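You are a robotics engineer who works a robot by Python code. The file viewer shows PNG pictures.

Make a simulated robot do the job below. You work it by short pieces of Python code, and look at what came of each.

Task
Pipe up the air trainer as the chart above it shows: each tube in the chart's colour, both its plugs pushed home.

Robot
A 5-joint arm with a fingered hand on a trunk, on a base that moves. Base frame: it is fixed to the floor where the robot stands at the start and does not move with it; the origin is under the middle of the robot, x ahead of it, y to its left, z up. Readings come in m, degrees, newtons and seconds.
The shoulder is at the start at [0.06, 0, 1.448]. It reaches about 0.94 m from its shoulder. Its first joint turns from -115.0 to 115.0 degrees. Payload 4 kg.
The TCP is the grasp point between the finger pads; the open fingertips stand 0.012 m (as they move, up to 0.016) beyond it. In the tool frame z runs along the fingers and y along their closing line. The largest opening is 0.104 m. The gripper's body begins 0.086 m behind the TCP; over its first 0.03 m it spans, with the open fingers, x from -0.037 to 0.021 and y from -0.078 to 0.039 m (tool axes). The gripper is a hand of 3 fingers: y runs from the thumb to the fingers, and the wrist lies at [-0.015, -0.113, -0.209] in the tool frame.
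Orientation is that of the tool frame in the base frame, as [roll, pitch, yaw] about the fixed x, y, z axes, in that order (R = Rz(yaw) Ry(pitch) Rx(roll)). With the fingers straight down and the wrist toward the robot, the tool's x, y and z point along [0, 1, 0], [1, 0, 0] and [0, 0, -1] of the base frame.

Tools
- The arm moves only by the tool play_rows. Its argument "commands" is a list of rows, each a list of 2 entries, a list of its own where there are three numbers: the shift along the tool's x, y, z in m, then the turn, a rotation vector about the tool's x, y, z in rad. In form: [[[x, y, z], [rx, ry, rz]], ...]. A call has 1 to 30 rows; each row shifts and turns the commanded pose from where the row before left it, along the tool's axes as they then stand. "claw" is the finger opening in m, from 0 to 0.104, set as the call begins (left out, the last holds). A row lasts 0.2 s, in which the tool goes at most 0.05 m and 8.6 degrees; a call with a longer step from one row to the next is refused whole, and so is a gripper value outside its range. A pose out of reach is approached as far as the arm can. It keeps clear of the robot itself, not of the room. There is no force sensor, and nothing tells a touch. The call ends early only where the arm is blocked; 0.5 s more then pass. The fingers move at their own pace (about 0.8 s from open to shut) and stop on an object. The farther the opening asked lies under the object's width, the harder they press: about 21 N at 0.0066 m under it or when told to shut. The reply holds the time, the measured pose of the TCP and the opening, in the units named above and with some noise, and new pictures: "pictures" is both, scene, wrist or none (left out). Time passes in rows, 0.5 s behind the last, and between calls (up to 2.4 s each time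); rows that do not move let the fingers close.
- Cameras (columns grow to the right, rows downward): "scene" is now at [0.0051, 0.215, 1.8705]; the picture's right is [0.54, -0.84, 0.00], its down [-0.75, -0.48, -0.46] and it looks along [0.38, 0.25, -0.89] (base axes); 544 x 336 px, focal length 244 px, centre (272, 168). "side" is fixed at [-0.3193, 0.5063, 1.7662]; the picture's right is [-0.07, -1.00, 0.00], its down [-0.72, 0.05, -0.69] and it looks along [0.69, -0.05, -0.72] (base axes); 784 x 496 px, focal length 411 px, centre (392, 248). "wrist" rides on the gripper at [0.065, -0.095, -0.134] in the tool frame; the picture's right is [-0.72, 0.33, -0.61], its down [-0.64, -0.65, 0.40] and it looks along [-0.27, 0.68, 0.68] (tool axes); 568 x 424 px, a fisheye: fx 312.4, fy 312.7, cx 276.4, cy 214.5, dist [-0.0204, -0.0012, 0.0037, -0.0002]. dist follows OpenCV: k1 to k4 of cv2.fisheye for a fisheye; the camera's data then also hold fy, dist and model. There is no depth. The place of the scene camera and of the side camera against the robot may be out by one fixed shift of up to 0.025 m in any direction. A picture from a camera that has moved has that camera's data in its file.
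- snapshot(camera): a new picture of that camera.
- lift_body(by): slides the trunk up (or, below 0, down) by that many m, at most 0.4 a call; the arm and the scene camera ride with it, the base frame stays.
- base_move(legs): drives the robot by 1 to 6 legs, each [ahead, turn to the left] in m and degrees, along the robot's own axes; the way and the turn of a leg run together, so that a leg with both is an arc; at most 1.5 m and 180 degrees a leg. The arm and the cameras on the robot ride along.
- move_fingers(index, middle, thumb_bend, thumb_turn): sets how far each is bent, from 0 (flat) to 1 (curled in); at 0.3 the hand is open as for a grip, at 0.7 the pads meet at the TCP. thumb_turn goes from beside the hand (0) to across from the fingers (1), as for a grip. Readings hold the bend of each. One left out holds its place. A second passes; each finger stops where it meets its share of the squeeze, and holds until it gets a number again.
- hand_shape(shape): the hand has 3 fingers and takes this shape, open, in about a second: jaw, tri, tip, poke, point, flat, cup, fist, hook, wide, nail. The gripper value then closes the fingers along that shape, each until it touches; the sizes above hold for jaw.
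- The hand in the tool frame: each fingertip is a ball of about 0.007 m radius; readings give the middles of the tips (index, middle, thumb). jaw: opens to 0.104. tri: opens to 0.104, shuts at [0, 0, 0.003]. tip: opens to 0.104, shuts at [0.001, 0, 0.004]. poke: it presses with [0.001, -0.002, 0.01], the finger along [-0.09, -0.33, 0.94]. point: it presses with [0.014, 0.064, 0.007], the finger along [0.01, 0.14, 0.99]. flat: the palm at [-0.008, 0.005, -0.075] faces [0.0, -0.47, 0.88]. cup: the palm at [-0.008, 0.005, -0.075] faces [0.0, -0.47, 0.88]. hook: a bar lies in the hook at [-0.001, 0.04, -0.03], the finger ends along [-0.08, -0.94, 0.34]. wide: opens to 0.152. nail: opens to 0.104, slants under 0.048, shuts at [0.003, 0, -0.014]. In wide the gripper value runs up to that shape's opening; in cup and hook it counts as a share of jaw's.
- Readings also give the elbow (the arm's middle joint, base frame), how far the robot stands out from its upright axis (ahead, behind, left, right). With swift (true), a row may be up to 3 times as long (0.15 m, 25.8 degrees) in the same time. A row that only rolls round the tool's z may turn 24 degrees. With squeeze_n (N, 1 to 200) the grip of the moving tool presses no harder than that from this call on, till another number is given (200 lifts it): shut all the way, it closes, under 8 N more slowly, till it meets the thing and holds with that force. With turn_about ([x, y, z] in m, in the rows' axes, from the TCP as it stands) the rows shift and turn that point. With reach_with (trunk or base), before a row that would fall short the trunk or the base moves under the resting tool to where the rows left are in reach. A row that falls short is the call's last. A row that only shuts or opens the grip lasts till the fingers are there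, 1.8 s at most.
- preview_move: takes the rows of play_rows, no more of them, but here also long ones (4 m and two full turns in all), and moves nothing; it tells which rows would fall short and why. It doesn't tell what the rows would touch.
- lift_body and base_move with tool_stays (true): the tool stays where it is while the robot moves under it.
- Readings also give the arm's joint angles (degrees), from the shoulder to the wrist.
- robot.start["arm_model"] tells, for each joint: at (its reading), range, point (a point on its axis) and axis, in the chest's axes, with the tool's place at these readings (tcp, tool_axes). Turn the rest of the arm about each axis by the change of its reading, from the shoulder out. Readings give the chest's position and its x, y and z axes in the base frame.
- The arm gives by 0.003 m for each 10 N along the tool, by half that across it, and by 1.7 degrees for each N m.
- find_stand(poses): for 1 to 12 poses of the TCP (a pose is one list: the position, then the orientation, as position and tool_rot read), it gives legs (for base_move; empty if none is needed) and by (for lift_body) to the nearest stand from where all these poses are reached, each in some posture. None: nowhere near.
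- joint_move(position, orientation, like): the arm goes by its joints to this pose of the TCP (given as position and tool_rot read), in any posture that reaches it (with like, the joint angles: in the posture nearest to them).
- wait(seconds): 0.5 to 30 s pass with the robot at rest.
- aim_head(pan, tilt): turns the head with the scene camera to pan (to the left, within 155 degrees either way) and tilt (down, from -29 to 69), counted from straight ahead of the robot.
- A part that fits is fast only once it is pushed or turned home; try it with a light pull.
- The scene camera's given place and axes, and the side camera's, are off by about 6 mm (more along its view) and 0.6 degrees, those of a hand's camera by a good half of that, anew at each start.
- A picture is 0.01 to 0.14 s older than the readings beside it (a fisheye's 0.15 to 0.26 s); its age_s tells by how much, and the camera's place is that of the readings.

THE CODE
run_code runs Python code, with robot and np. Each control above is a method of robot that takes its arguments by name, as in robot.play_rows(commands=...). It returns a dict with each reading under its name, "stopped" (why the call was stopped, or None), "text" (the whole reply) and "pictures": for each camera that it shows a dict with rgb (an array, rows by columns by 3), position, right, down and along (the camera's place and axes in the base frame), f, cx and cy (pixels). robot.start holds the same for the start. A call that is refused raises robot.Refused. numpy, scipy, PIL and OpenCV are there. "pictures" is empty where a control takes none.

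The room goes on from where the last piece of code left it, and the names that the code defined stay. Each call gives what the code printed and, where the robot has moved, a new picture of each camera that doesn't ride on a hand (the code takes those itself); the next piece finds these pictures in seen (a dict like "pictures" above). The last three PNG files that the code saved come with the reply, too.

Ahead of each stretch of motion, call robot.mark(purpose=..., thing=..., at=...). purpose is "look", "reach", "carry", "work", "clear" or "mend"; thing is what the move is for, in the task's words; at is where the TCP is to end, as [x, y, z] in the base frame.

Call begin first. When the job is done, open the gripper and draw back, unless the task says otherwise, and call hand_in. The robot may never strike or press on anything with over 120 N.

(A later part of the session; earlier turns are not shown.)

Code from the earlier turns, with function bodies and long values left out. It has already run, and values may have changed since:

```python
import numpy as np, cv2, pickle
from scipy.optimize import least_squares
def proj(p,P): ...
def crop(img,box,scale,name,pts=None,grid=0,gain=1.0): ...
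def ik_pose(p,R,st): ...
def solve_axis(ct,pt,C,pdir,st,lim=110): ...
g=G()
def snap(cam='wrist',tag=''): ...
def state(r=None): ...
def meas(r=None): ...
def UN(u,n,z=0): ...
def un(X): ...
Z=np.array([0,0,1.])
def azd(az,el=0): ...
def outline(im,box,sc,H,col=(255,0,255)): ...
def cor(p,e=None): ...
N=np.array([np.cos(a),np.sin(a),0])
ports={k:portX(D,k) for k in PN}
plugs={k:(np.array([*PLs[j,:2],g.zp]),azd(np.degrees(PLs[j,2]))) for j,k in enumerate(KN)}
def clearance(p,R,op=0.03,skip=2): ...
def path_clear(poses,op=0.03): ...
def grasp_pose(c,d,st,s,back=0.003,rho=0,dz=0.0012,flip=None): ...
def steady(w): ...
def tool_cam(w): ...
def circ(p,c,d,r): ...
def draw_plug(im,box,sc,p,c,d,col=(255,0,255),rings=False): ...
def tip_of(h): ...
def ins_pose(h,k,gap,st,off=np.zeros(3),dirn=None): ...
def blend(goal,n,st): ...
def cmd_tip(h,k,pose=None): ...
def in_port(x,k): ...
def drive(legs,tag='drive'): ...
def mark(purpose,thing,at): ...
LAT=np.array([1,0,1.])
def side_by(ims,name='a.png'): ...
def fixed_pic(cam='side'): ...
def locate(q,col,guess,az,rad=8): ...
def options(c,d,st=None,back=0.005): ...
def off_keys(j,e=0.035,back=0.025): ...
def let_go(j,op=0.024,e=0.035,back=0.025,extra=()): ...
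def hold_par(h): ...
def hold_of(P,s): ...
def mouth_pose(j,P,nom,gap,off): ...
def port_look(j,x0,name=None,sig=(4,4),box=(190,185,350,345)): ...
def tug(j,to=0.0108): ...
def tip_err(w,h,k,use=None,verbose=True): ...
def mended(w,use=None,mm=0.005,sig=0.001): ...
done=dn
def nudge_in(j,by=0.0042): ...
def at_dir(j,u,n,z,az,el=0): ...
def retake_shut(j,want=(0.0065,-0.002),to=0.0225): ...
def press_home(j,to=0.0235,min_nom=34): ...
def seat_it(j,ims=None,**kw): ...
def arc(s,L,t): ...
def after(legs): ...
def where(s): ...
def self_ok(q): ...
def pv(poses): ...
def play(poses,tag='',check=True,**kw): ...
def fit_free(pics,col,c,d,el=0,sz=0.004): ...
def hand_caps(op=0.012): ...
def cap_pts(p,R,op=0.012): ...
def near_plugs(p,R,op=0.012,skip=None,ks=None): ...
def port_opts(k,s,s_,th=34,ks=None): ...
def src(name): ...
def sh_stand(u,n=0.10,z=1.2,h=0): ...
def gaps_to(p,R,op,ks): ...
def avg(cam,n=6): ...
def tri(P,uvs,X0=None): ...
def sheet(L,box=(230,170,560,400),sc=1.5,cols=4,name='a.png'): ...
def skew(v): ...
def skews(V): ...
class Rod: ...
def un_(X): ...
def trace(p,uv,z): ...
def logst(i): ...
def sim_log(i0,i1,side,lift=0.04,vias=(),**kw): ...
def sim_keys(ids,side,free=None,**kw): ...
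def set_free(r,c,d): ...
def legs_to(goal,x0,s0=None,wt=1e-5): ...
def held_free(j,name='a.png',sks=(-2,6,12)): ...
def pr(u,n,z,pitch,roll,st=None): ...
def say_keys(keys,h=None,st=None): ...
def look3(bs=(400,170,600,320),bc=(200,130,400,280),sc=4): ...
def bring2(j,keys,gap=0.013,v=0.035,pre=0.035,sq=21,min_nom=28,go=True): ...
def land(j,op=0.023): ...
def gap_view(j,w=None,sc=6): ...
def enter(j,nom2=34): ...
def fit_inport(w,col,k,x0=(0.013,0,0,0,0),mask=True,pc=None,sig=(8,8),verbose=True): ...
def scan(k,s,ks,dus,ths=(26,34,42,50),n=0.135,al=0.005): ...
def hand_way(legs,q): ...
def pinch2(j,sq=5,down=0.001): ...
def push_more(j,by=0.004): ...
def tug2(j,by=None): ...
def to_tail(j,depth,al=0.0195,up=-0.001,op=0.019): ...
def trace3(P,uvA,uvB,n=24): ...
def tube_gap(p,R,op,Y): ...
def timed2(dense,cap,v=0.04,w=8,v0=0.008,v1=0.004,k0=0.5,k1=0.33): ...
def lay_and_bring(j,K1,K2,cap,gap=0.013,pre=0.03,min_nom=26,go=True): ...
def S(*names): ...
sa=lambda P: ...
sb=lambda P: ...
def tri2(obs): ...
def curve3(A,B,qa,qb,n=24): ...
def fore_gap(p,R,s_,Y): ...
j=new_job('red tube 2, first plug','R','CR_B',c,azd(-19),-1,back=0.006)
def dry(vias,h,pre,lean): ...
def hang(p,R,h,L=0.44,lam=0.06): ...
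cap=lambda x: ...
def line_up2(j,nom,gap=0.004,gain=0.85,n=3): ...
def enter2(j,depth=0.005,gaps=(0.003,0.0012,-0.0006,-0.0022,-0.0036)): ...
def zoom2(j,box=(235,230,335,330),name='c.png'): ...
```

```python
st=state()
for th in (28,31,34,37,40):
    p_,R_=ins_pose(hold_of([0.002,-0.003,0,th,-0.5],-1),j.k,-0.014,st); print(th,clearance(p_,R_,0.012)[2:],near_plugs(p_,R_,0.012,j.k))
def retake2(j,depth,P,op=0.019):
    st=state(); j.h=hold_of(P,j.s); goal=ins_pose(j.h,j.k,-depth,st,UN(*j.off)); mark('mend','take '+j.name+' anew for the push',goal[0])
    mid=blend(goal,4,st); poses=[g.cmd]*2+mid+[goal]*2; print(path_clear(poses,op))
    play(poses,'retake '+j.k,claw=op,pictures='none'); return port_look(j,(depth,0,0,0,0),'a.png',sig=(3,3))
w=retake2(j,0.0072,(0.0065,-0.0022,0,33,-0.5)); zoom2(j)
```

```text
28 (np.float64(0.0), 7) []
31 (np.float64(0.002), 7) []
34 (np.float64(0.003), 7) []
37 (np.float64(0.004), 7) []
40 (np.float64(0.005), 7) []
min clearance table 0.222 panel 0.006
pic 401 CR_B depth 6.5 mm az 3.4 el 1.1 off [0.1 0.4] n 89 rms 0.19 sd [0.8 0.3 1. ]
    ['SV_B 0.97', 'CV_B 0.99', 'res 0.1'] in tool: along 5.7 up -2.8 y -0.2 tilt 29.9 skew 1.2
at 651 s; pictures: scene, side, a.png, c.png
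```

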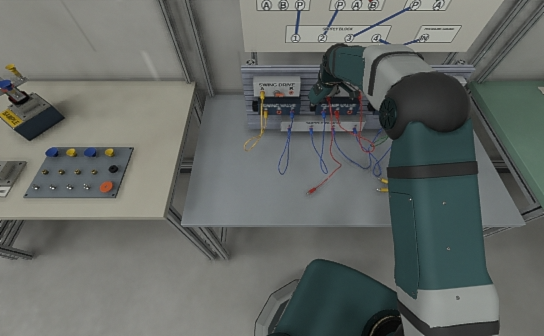

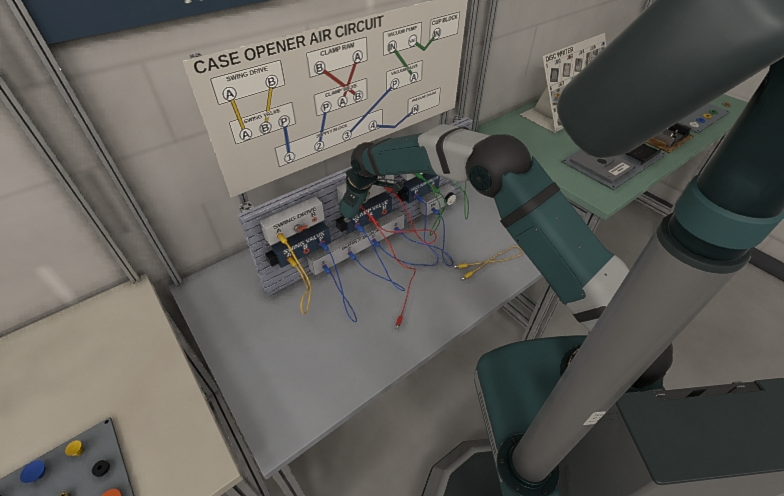

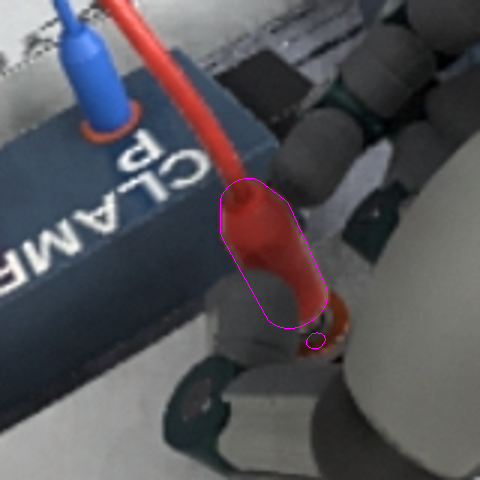

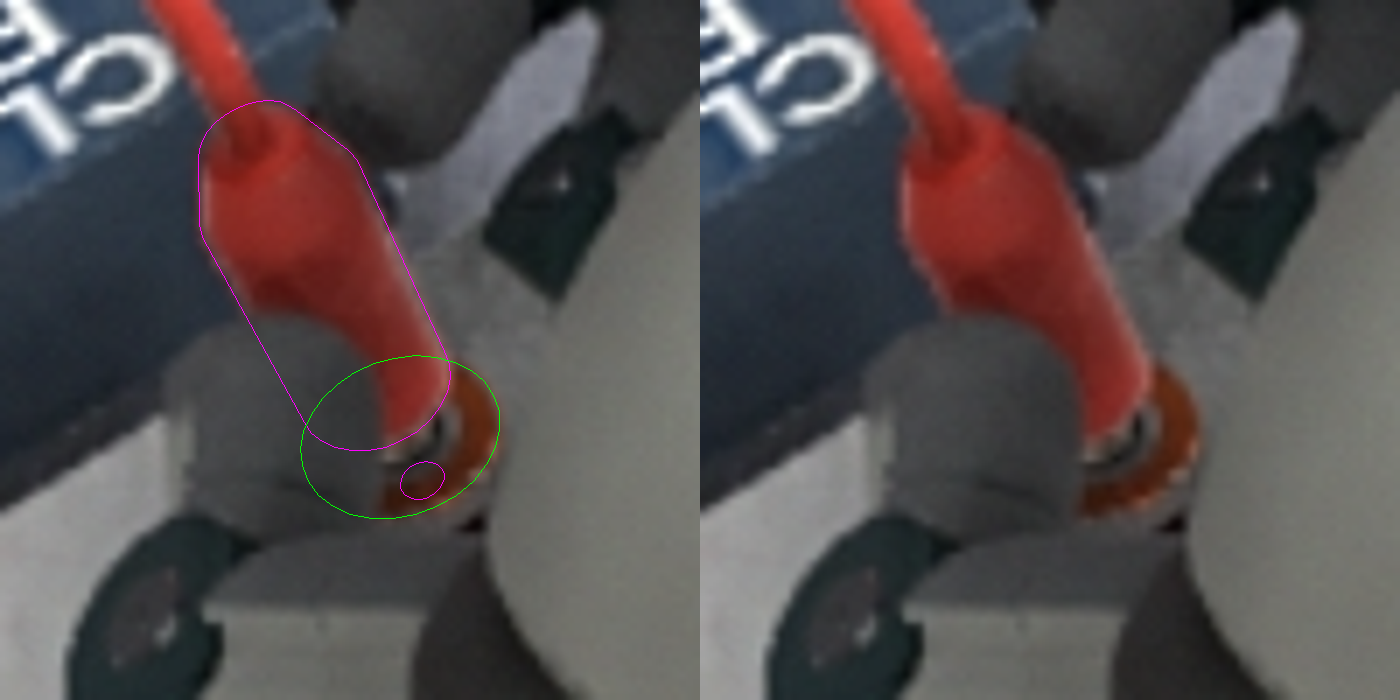

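```python
w=retake_shut(j,want=(0.007,-0.002)); print(g.last['grip_width']); zoom2(j)
```

```text
shift [ 0.8 -1.3 -0.4]
pic 402 CR_B depth 7.0 mm az 3.9 el 2.4 off [-0.1 -0.2] n 65 rms 0.22 sd [0.6 0.4 1.4]
    ['SV_B 0.97', 'CV_B 0.98', 'res 0.0'] in tool: along 7.6 up -2.3 y -0.2 tilt 28.5 skew 0.7
0.0058
at 654 s; pictures: scene, side, c.png
```

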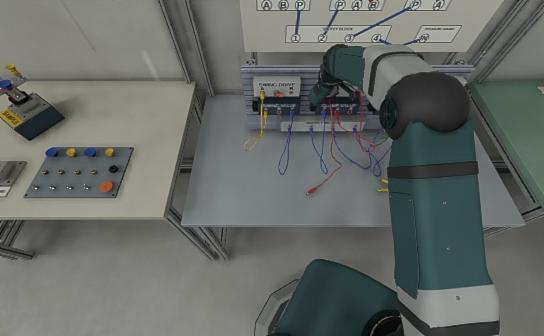

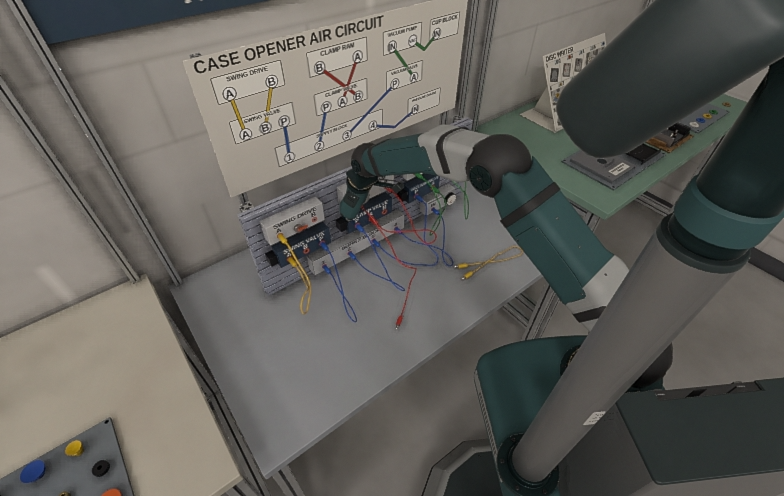

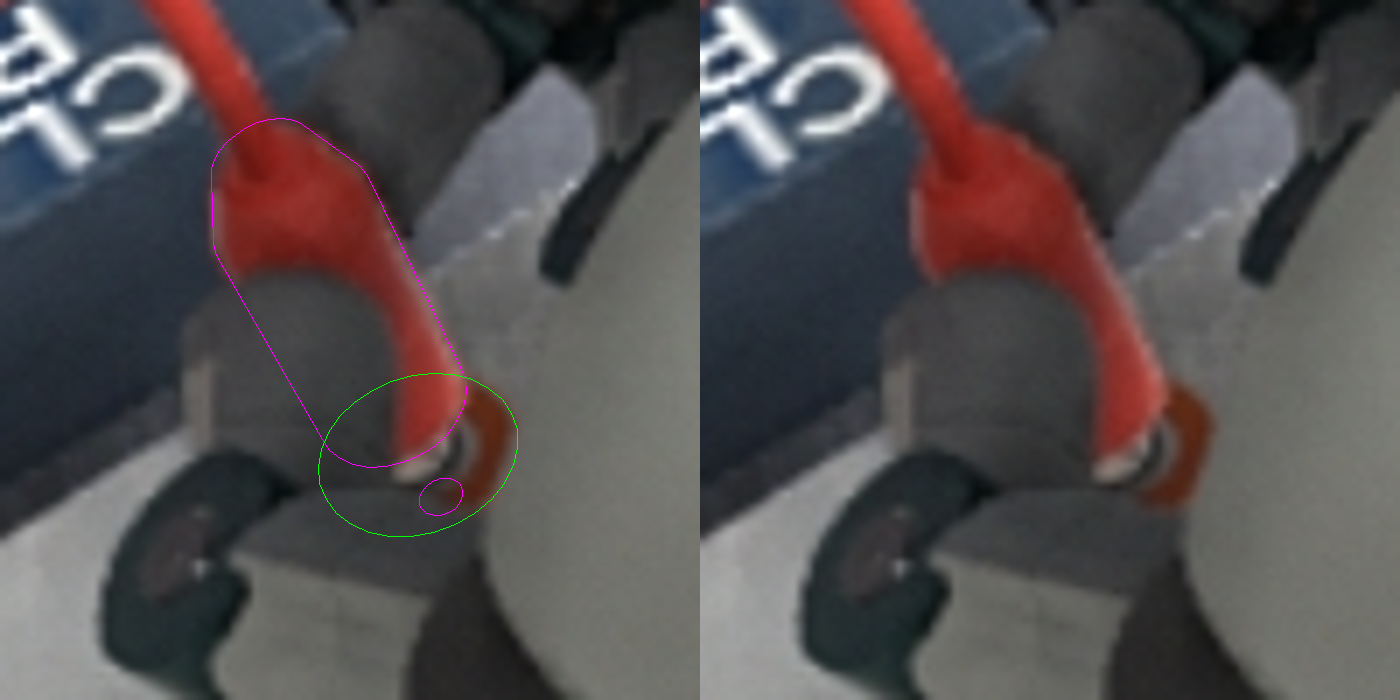

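```python
w=press_home(j,min_nom=35); zoom2(j)
```

```text
off [ 0.   0.  -1.3]
   behind cmd 6.9 mm, w 0.0060
pic 403 CR_B depth 13.6 mm az 0.9 el -0.4 off [-0.3 -0. ] n 70 rms 0.29 sd [0.6 0.5 1.4]
    ['SV_B 0.97', 'CV_B 0.98', 'res 0.0'] in tool: along 3.8 up -2.4 y -0.3 tilt 34.4 skew 1.6
at 656 s; pictures: scene, side, c.png
```

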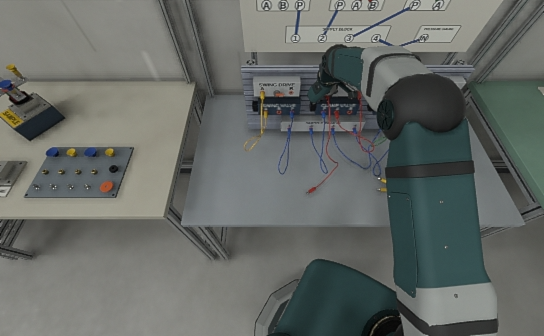

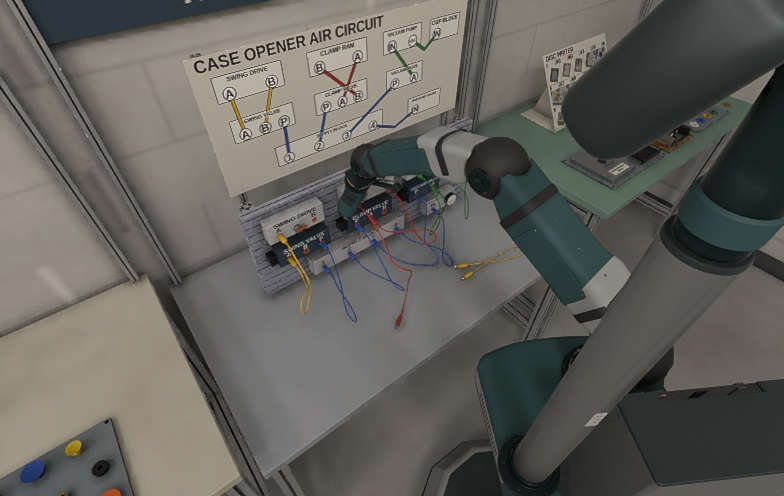

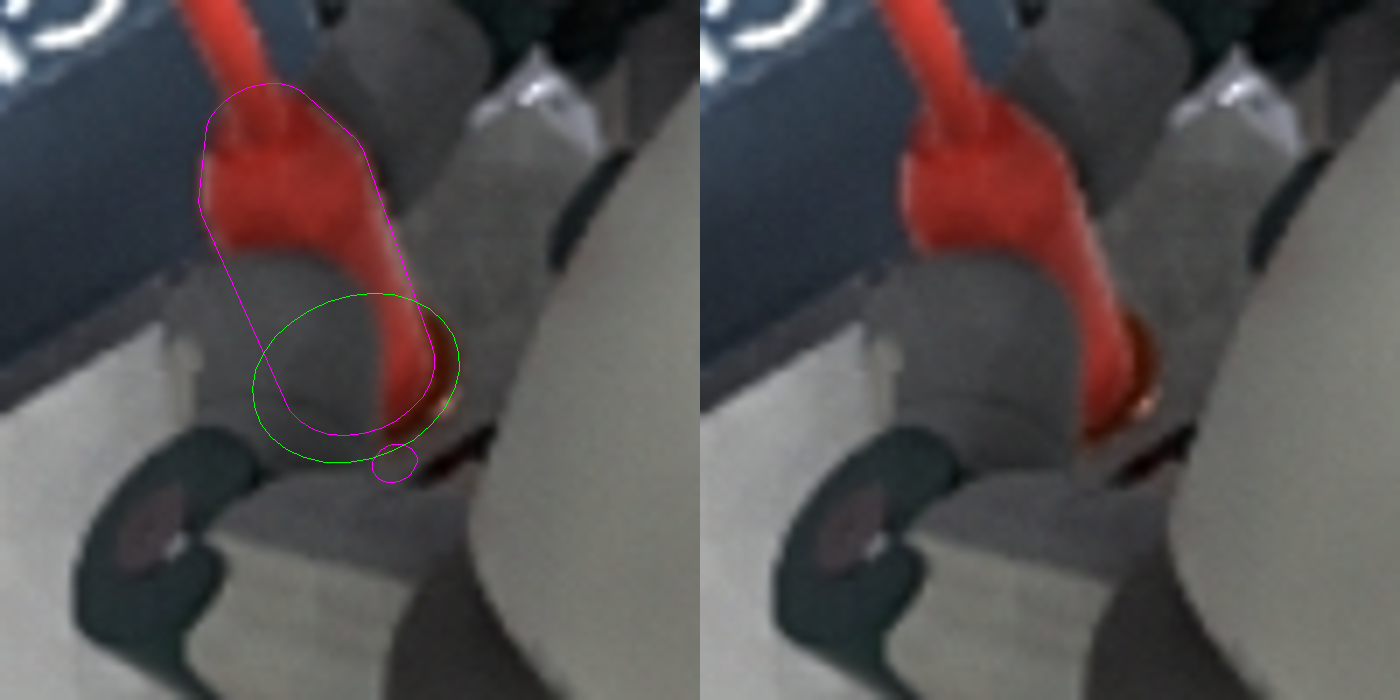

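```python
S('fit_inport')
ims=[]
for i in (383,384,385,386,387):
    w_=g.pics[i]
    for k_ in ('VP_IN','VV_A'):
        uv=proj(mended(w_),ports[k_]); print(i,k_,np.round(uv))
for i,k_ in ((383,'VP_IN'),(383,'VV_A'),(385,'VP_IN'),(386,'VP_IN')):
    w_=g.pics[i]; uv=proj(mended(w_),ports[k_]); u,v=int(uv[0]),int(uv[1])
    if 0<v<424:
        try: xi,pc_,E=fit_inport(w_,'G',k_,(0.0135,0,0,0,0),sig=(2,2))
        except Exception as e: print(e)
        ims.append(crop(w_['rgb'],(u-15,max(v-25,0),u+65,max(v-25,0)+55),5,None,gain=1.3))
side_by(ims)
```

```text
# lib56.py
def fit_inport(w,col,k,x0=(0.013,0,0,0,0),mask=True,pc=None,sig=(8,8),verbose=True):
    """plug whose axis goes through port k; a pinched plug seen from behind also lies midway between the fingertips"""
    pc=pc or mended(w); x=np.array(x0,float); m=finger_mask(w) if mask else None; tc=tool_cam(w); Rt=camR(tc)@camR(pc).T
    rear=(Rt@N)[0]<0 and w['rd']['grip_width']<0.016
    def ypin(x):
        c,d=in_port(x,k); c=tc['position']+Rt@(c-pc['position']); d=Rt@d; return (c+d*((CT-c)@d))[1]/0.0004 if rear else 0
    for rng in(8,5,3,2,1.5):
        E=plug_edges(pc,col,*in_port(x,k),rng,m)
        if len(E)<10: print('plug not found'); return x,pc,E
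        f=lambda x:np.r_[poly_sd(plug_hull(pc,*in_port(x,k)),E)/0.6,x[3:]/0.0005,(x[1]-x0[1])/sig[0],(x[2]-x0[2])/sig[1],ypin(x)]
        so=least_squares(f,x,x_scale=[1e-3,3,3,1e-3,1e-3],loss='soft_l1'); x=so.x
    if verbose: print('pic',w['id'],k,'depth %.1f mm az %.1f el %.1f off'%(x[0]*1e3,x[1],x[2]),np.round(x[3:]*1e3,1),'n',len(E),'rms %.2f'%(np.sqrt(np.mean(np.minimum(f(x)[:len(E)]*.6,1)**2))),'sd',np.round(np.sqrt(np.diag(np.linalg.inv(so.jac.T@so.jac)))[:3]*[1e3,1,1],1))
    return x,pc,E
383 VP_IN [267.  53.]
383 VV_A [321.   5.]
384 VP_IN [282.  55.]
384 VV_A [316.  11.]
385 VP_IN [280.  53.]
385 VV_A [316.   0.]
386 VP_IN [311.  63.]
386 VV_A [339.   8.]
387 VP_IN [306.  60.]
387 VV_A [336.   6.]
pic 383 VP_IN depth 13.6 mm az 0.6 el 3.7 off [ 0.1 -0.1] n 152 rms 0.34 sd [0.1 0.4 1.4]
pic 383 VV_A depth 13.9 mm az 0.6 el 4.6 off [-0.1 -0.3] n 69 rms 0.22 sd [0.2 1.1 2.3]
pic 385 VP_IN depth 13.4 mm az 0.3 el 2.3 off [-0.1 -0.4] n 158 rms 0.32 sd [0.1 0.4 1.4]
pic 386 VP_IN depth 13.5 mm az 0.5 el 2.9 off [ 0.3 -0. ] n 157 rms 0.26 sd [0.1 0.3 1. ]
at 656 s; pictures: a.png
```

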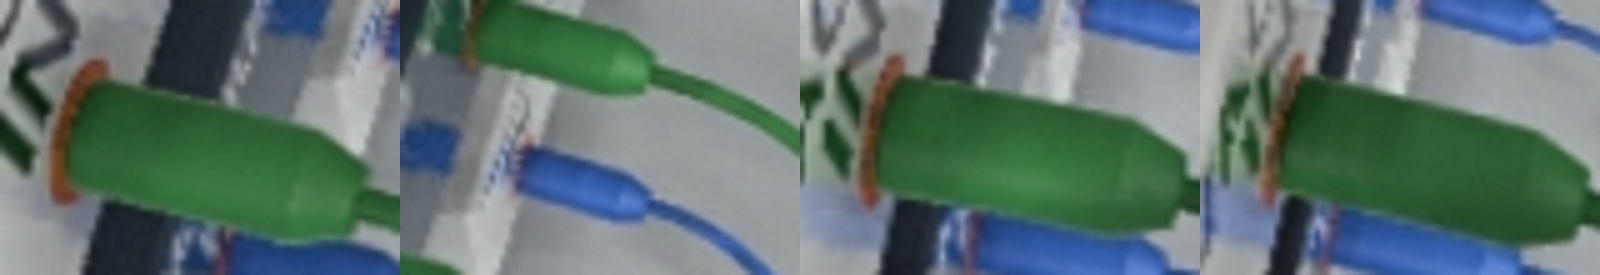

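```python
w=tug(j); zoom2(j)
Qs=fixed_pic(); r=locate(Qs,'R',(400,321),130); 
crop(Qs['rgb'],(330,200,470,340),6,None,gain=1.3).save('a.png')
```

```text
ahead of cmd 2.8 mm, w 0.0049
pic 404 CR_B depth 13.5 mm az 3.2 el -0.6 off [-0.  -0.2] n 73 rms 0.25 sd [0.5 0.4 0.9]
    ['SV_B 0.98', 'CV_B 0.98', 'res 0.0'] in tool: along 7.2 up -2.0 y 0.3 tilt 33.4 skew 3.6
side 405 3 ports; shift unz mm [ 1.6 -1.1  0.5] turn deg [-0.01 -0.01  0.02] res 0.03
   R [-0.1891  0.5051  0.7868] az 124.2 rms 0.34 n 29
at 657 s; pictures: scene, side, c.png, a.png
```

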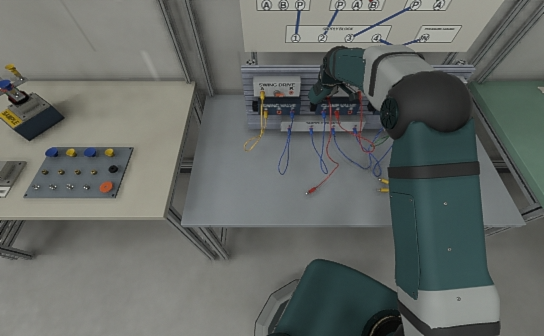

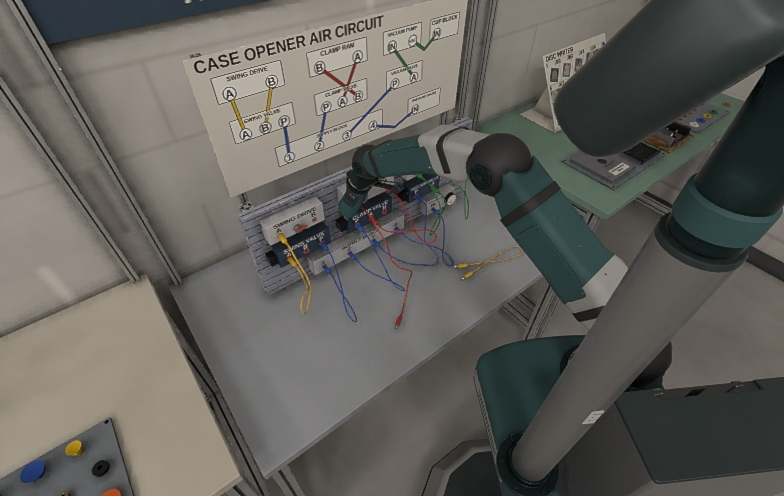

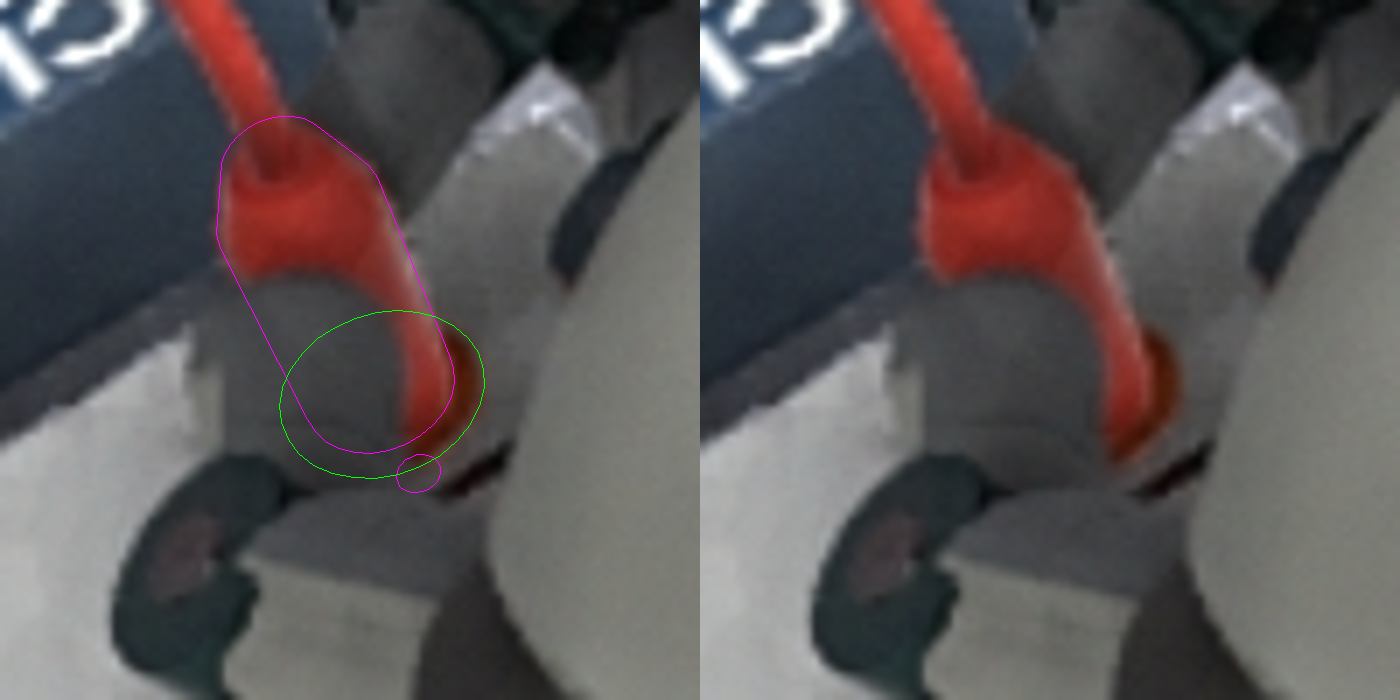

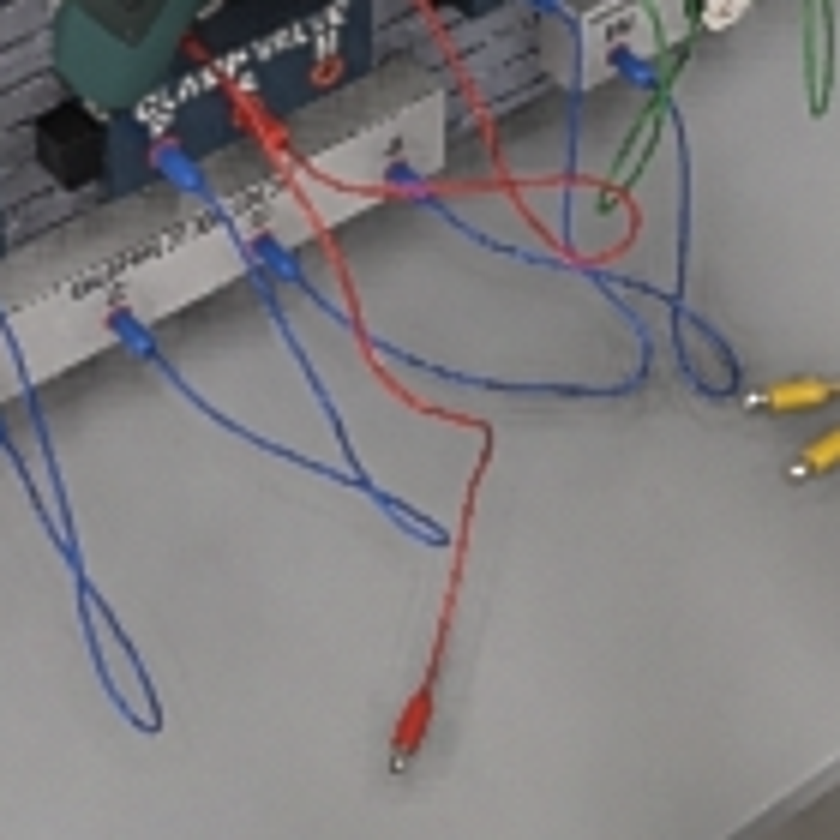

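```python
done['CR_B']='R'; plugs['R1b']=r
qc=snap('scene'); w=j.w
side_by([crop(Qs['rgb'],(350,170,470,290),6,None,gain=1.35,grid=20),crop(qc['rgb'],(290,85,410,205),6,None,gain=1.35,grid=20)])
crop(w['rgb'],(0,0,400,424),2,None,gain=1.35,grid=40).save('b.png')
```

```text
at 657 s; pictures: a.png, b.png
```

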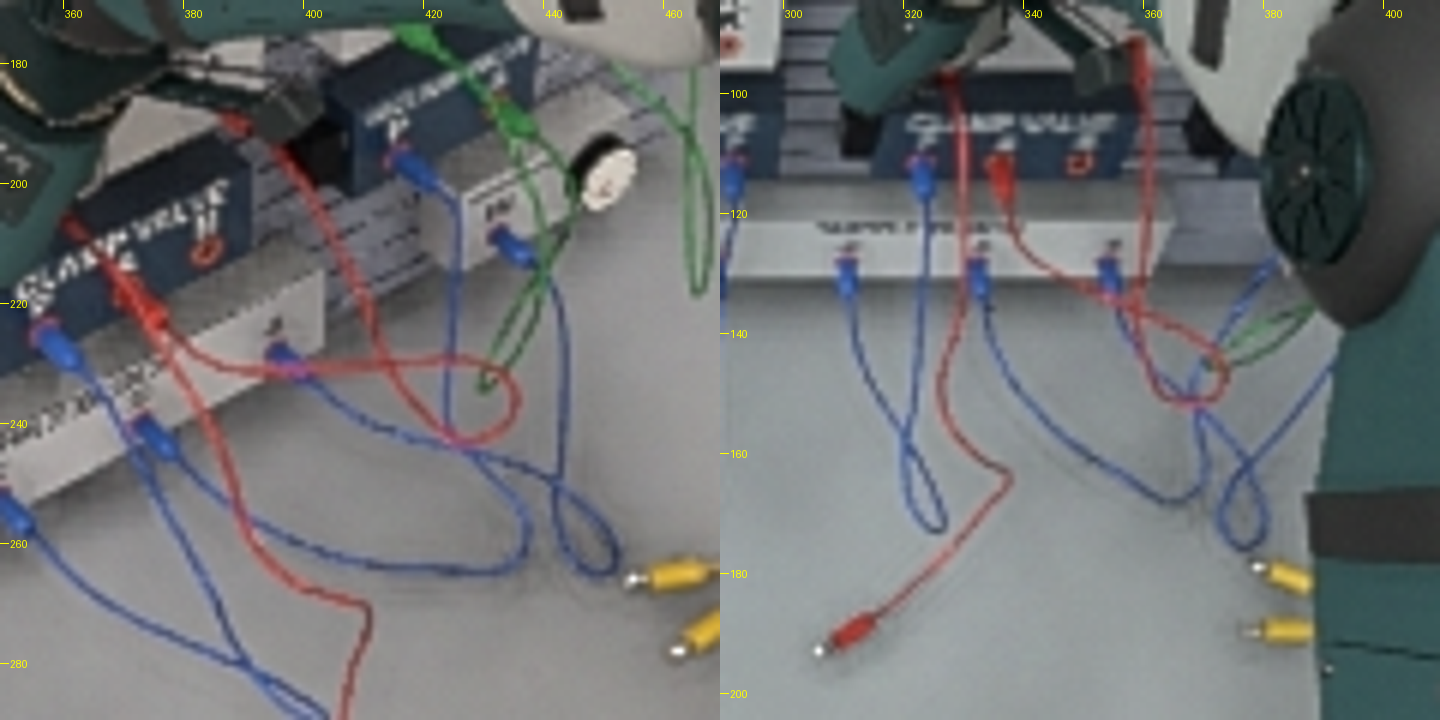

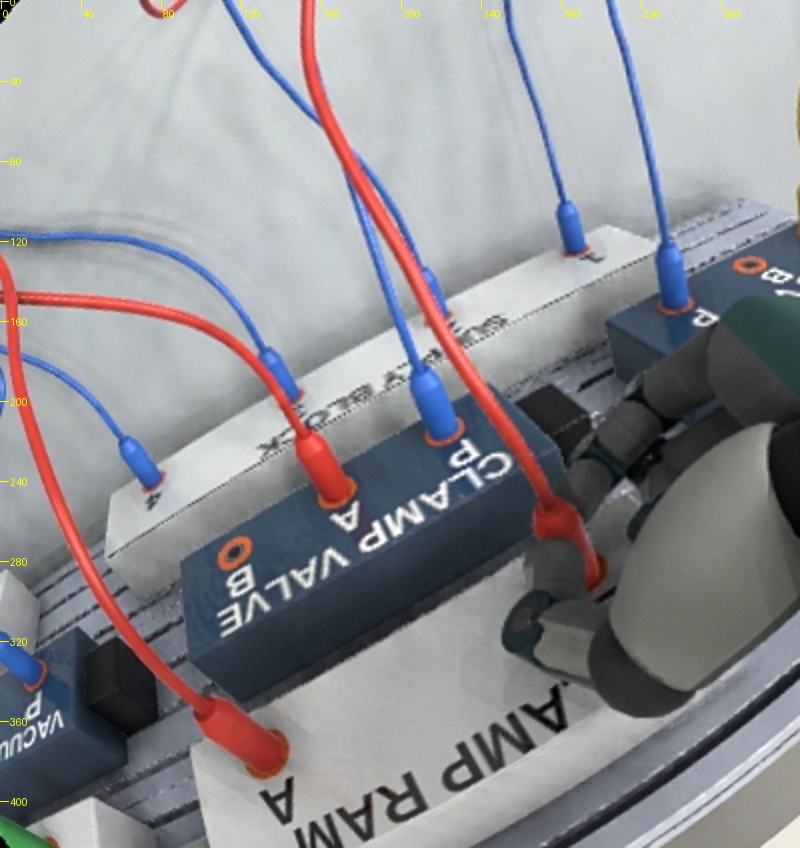

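```python
sa=lambda P:[(350+x/6,170+y/6) for x,y in P]; sb=lambda P:[(290+(x-720)/6,85+y/6) for x,y in P]
Xs=np.array([ports['CV_B']]+[ports[k_]-0.0135*N for k_ in ('CV_P','CV_A','S2','S3','S4','SV_P')]+[plugs['Y2a'][0],plugs['Y2b'][0]])
uv=np.array(sb([(1079,162),(922,179),(1001,180),(848,277),(979,276),(1110,276),(733,179),(1292,578),(1290,631)]))-0.5
so=least_squares(lambda e:np.r_[((proj(cor(qc,e),Xs)-uv)/np.array([.4]*7+[1,1])[:,None]).ravel(),e[:3]/0.02,e[3:]/0.012],np.zeros(6),x_scale=1e-3); Qc=cor(qc,so.x); print(np.round(so.x*1e3,1),np.round(proj(Qc,Xs)-uv,1).tolist())
TR2=curve3(sa([(165,325),(200,355),(245,370),(310,369),(385,364),(450,358),(500,368),(517,400),(503,432),(465,445),(425,420),(390,372),(365,310),(335,235),(300,178),(262,140)]),
           sb([(1006,205),(1016,240),(1045,270),(1095,293),(1140,308),(1185,330),(1220,358),(1226,382),(1205,402),(1170,400),(1148,370),(1138,320),(1144,260),(1148,180),(1146,120),(1140,75)]),Qs,Qc,n=30); print(np.round([un(x) for x in TR2],3).tolist())
sa2=lambda P:[(330+x/6,200+y/6) for x,y in P]
TR1=curve3(sa2([(200,50),(250,115),(300,185),(340,260),(365,340),(410,400),(465,418),(490,435),(472,500),(455,590),(428,690)]),sb([(953,88),(961,130),(963,200),(963,280),(950,340),(943,395),(962,440),(995,465),(1011,480),(985,510),(930,572),(872,620)]),Qs,Qc); print(np.round([un(x) for x in TR1[::2]],3).tolist())
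cf,df=fit_free([Qs,Qc],'R',*plugs['R1b'])
```

```text
[-5.4  6.2  3.4  4.1 -4.6  0.8] [[0.0, 0.1], [0.2, 0.0], [0.3, -0.2], [-0.2, -0.0], [-0.0, 0.0], [0.1, -0.1], [-0.2, 0.2], [-0.6, -0.5], [-0.6, -0.1]]
length 0.459 mean gap 1.2 mm
[[-0.095, 0.729, 0.935], [-0.096, 0.706, 0.939], [-0.094, 0.691, 0.941], [-0.086, 0.684, 0.936], [-0.073, 0.671, 0.936], [-0.063, 0.666, 0.934], [-0.053, 0.66, 0.934], [-0.042, 0.655, 0.933], [-0.026, 0.647, 0.933], [-0.018, 0.638, 0.935], [-0.01, 0.63, 0.938], [-0.0, 0.615, 0.943], [0.007, 0.606, 0.942], [0.009, 0.591, 0.935], [0.009, 0.594, 0.914], [-0.003, 0.6, 0.904], [-0.012, 0.606, 0.906], [-0.022, 0.611, 0.916], [-0.027, 0.619, 0.924], [-0.033, 0.628, 0.94], [-0.035, 0.635, 0.95], [-0.036, 0.641, 0.96], [-0.037, 0.65, 0.976], [-0.04, 0.655, 0.988], [-0.042, 0.659, 1.0], [-0.044, 0.664, 1.012], [-0.044, 0.678, 1.02], [-0.045, 0.687, 1.027], [-0.042, 0.702, 1.027], [-0.051, 0.712, 1.047]]
length 0.453 mean gap 0.6 mm
[[-0.15, 0.717, 1.037], [-0.142, 0.702, 1.014], [-0.144, 0.671, 1.005], [-0.145, 0.642, 0.993], [-0.148, 0.615, 0.98], [-0.152, 0.596, 0.958], [-0.155, 0.57, 0.951], [-0.139, 0.554, 0.928], [-0.11, 0.553, 0.886], [-0.122, 0.549, 0.844], [-0.139, 0.539, 0.81], [-0.165, 0.518, 0.803]]
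free fit [-0.1899  0.5043  0.7888] az 125.9 el 10.9 [27, 21] rms 0.41 sd [1.8 0.4 2.9 2.1 4.4]
at 657 s; pictures: none, as the robot has not moved
```

```python
print([(p['id'],p['cam'],p['tag']) for p in g.pics[378:]])
w3=mended(g.pics[383]); q3=g.pics[380]
side_by([crop(Qs['rgb'],(400,150,480,250),7,None,gain=1.35,grid=20),crop(w3['rgb'],(240,0,520,200),3.5,None,gain=1.3,grid=40)])
```

```text
[(378, 'wrist', 'red tube 1, first plug'), (379, 'side', ''), (380, 'side', ''), (381, 'wrist', 'red tube 1, second plug'), (382, 'wrist', 'red tube 1, second plug'), (383, 'wrist', 'red tube 1, second plug'), (384, 'wrist', 'red tube 1, second plug'), (385, 'wrist', 'red tube 1, second plug'), (386, 'wrist', 'red tube 1, second plug'), (387, 'wrist', 'red tube 1, second plug'), (388, 'side', ''), (389, 'scene', ''), (390, 'scene', ''), (391, 'wrist', 'seated CR_A'), (392, 'scene', 'drive'), (393, 'wrist', 'after drive'), (394, 'wrist', 'red tube 2, first plug'), (395, 'wrist', 'red tube 2, first plug'), (396, 'wrist', 'red tube 2, first plug'), (397, 'wrist', 'red tube 2, first plug'), (398, 'wrist', 'red tube 2, first plug'), (399, 'wrist', 'red tube 2, first plug'), (400, 'wrist', 'red tube 2, first plug'), (401, 'wrist', 'red tube 2, first plug'), (402, 'wrist', 'red tube 2, first plug'), (403, 'wrist', 'red tube 2, first plug'), (404, 'wrist', 'red tube 2, first plug'), (405, 'side', ''), (406, 'scene', '')]
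at 657 s; pictures: a.png
```

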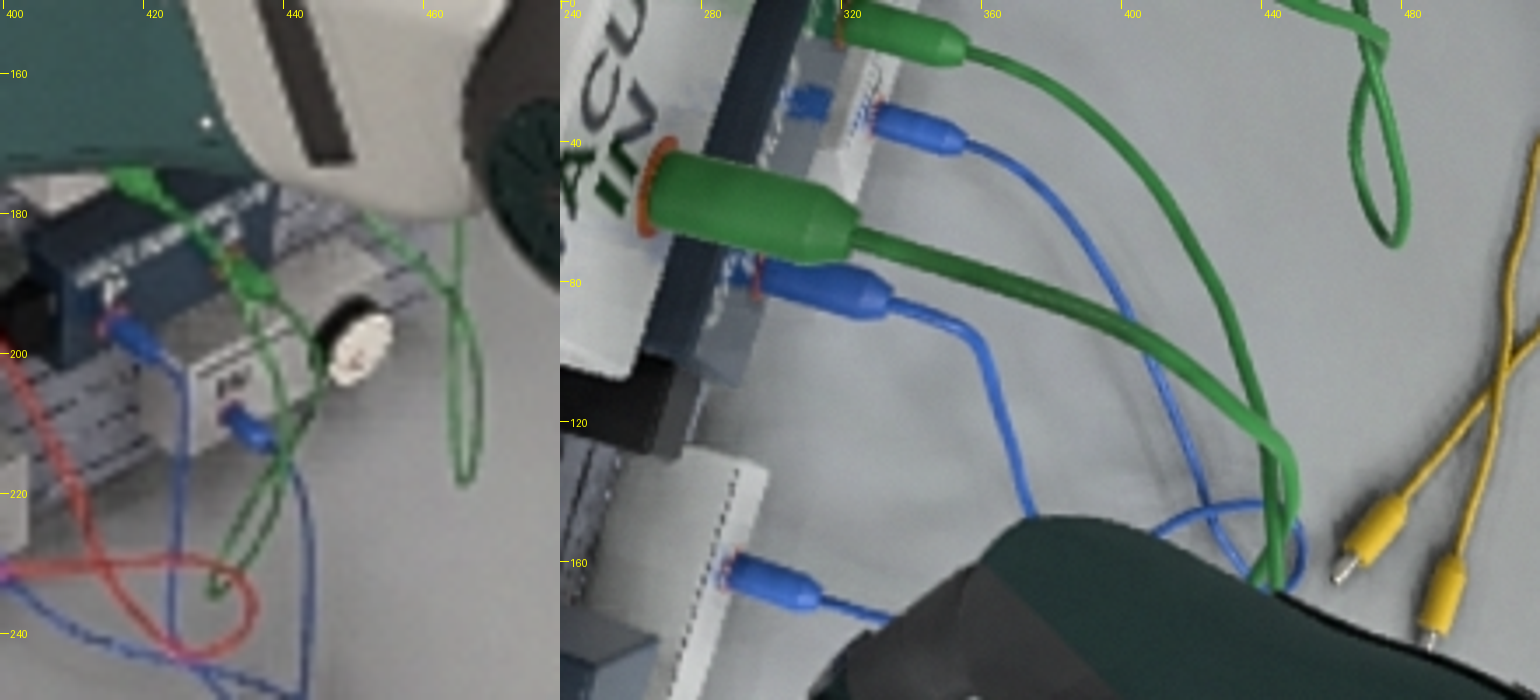

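```python
sa=lambda P:[(400+x/7,150+y/7) for x,y in P]; sw=lambda P:[(240+(x-560)/3.5,y/3.5) for x,y in P]
apex,e_=tri2([(Qs,(429.8,234.3)),(Qc,(370.7,145.7))]); print('apex',un(apex),e_)
up_=curve3(sa([(160,202),(200,242),(245,305),(272,370),(283,430),(282,480),(265,530)]),sw([(858,238),(980,275),(1110,320),(1210,385),(1280,445),(1290,500),(1275,560)]),Qs,w3,n=8); print(np.round([un(x) for x in up_],3).tolist())
lo_=curve3(sa([(272,298),(305,330),(322,375),(305,420),(275,470),(240,530)]),sw([(968,52),(1060,90),(1150,175),(1225,300),(1265,420),(1275,560)]),Qs,w3,n=8); print(np.round([un(x) for x in lo_],3).tolist())
TG1=np.vstack([up_,apex,lo_[::-1]]); TR2[-1]=ports['CR_A']-0.03*N
for u in (0.1,0.18,0.25,0.32,0.38):
    s_=sh_stand(u,0.17,h=-25)
    for th in (30,36,42):
        h=hold_of([0.004,-0.004,0,th,-2],1); L=solve_axis(tip_of(h),h[1],ports['CV_B']+0.014*N,N,s_)
        if L: rho,p,R,q=L[0]; print(u,th,'rho %.0f'%rho,np.round(q),'R2',tube_gap(p,R,0.012,TR2),'| G1',tube_gap(p,R,0.012,TG1),near_plugs(p,R,0.012,'CV_B'))
```

```text
apex [0.0091 0.6122 0.9216] [np.float64(0.0001599105885324745), np.float64(0.00015991058853265328)]
length 0.168 mean gap 0.4 mm
[[0.073, 0.732, 1.022], [0.072, 0.711, 1.022], [0.074, 0.697, 1.014], [0.074, 0.682, 1.008], [0.072, 0.667, 0.999], [0.072, 0.653, 0.985], [0.066, 0.636, 0.955], [0.054, 0.626, 0.923]]
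length 0.168 mean gap 1.2 mm
[[0.15, 0.733, 0.933], [0.148, 0.715, 0.933], [0.143, 0.699, 0.931], [0.136, 0.683, 0.928], [0.105, 0.659, 0.943], [0.086, 0.646, 0.946], [0.069, 0.638, 0.946], [0.049, 0.629, 0.925]]
0.1 30 rho 47 [-38.  45. 104.   8. 124.] R2 body -8 at [-0.04  0.69  1.03] | G1 back1 38 at [0.07 0.69 1.01] ['CR_A plug body 10', 'CR_A tube body -13 @79']
0.1 36 rho 50 [-38.  44. 107.   1. 130.] R2 body -9 at [-0.04  0.68  1.02] | G1 back1 39 at [0.07 0.67 1.  ] ['CR_A tube body -13 @88']
0.1 42 rho 54 [-38.  45. 110.  -7. 135.] R2 body -9 at [-0.04  0.67  1.02] | G1 back1 41 at [0.07 0.66 1.  ] ['CR_A tube body -11 @90']
0.18 30 rho 50 [-45.  47. 100.  10. 133.] R2 body -3 at [-0.04  0.69  1.03] | G1 back1 36 at [0.07 0.69 1.01] ['CR_A plug t3 12', 'CR_A tube body -7 @79']
0.18 36 rho 55 [-45.  47. 103.   2. 138.] R2 body -2 at [-0.04  0.68  1.02] | G1 back1 36 at [0.07 0.67 1.  ] ['CR_A tube body -6 @88']
0.18 42 rho 59 [-46.  47. 106.  -6. 145.] R2 body -2 at [-0.04  0.66  1.  ] | G1 back1 38 at [0.07 0.66 1.  ] ['CR_A tube body -3 @90']
0.25 30 rho 53 [-51.  50.  94.  11. 139.] R2 body 2 at [-0.04  0.69  1.03] | G1 back1 33 at [0.07 0.69 1.01] ['CR_A tube body -2 @79']
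0.25 36 rho 58 [-52.  50.  97.   3. 145.] R2 body 3 at [-0.04  0.68  1.02] | G1 back1 35 at [0.07 0.67 1.  ] ['CR_A tube body 1 @88']
0.25 42 rho 64 [-52.  50. 100.  -6. 152.] R2 body 3 at [-0.04  0.66  1.  ] | G1 body 32 at [0.07 0.67 1.  ] ['CR_A tube body 4 @90']
0.32 30 rho 56 [-57.  54.  86.  14. 146.] R2 body 7 at [-0.04  0.68  1.02] | G1 body 32 at [0.07 0.69 1.01] ['CR_A tube body 3 @74']
0.32 36 rho 62 [-57.  53.  90.   4. 152.] R2 body 9 at [-0.04  0.67  1.02] | G1 body 29 at [0.07 0.67 1.  ] ['CR_A tube body 7 @88']
0.32 42 rho 69 [-58.  54.  93.  -5. 159.] R2 body 8 at [-0.04  0.66  1.  ] | G1 body 25 at [0.07 0.67 1.  ] ['CR_A tube body 12 @90']
0.38 30 rho 59 [-61.  58.  78.  16. 150.] R2 body 10 at [-0.04  0.68  1.02] | G1 body 27 at [0.07 0.69 1.01] ['CR_A tube body 7 @74']
0.38 36 rho 66 [-62.  58.  82.   6. 157.] R2 body 13 at [-0.04  0.67  1.02] | G1 body 23 at [0.07 0.67 1.  ] []
0.38 42 rho 73 [-62.  58.  86.  -3. 164.] R2 body 12 at [-0.04  0.66  0.99] | G1 body 18 at [0.07 0.67 1.  ] ['VP_IN tube wrist 11 @90']
at 657 s; pictures: none, as the robot has not moved
```

```python
plugs['R1b']=(cf*[1,1,0]+Z*g.zp,azd(125))
sB=sh_stand(0.34,0.17,h=-22)
for a in (125,115,110,107): print(a,end=''); options(plugs['R1b'][0],azd(a),sB)
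legs=legs_to(sB,[[0.08,-45],[0.35,0],[0.08,52]])
T=pr(-0.39,0.46,1.11,128,-10); qT=ik_pose(*T,state())[0]; print(np.round(qT)); hand_way(legs,qT)
print([np.round(un(k[0]),3) for k in off_keys(j)])
```

```text
125  s 1 tilt 15.8 [-77.  69.  90. -18.  25.] [0.007 3.    0.189 8.   ]
115  s 1 tilt 25.4 [-77.  70.  93. -26.  38.] [0.006 3.    0.19  8.   ]
110  s 1 tilt 31.3 [-77.  71.  94. -31.  45.] [0.006 3.    0.191 8.   ]
107  s 1 tilt 35.4 [-77.  71.  95. -35.  50.] [0.005 7.    0.193 8.   ]
[[0.113, -52.0], [0.377, 7.4], [0.009, 54.4]] base [0.318 0.115] heading -22 shoulder [0.341 0.17 ]
   [(-0.14, 0.01, -45.0), (-0.11, 0.03, -58.0), (-0.09, 0.04, -71.0), (-0.06, 0.05, -84.0), (0.03, 0.06, -82.0), (0.13, 0.07, -80.0), (0.22, 0.09, -79.0), (0.31, 0.11, -77.0), (0.31, 0.11, -63.0), (0.32, 0.11, -49.0), (0.32, 0.11, -36.0), (0.32, 0.11, -22.0)]
[-64.   7. 133. -12. -10.]
(-0.26 0.52 | -0.14 0.01 -45) (-0.12 0.56 | -0.11 0.03 -58) (0.03 0.56 | -0.09 0.04 -71) (0.17 0.52 | -0.06 0.05 -84) (0.24 0.54 | 0.03 0.06 -82) (0.32 0.56 | 0.13 0.07 -80) (0.40 0.59 | 0.22 0.09 -79) (0.47 0.61 | 0.31 0.11 -77) (0.35 0.64 | 0.31 0.11 -63) (0.23 0.63 | 0.32 0.11 -49) (0.11 0.60 | 0.32 0.11 -36) (0.00 0.54 | 0.32 0.11 -22)
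[array([-0.144,  0.753,  1.021]), array([-0.155,  0.749,  1.034]), array([-0.166,  0.728,  1.048])]
at 657 s; pictures: none, as the robot has not moved
```

```python
jp=j
w=let_go(j,extra=[pr(-0.22,0.61,1.11,142,-75),T])
mark('reach','red tube 2, second plug',grasp_pose(plugs['R1b'][0],azd(109),sB,1,back=0.006,dz=0.0008)[0])
r=drive([[0.113,-52.0],[0.385,7.4],[0.0,51.5]])
w=steady(snap(tag='after drive')); pc=mended(w,mm=0.014,sig=0.006); print(pc['seen'],np.round(1e3*un(pc['shift']),1))
im=crop(w['rgb'],(0,0,568,424),2,None,gain=1.3)
for k_ in ports: outline(im,(0,0,568,424),2,circ(cor(w),ports[k_],N,0.00875),(0,255,0))
im.save('a.png')
```

```text
let go 17 min clearance table 0.220 panel 0.009
base [0.315  0.1226] -21.691640416508022 shoulder [0.3372 0.1783 1.1997] tcp [-0.0032  0.5461  1.1079]
['res 0.0'] [1.  0.5 0.9]
at 668 s; pictures: scene, side, a.png
```

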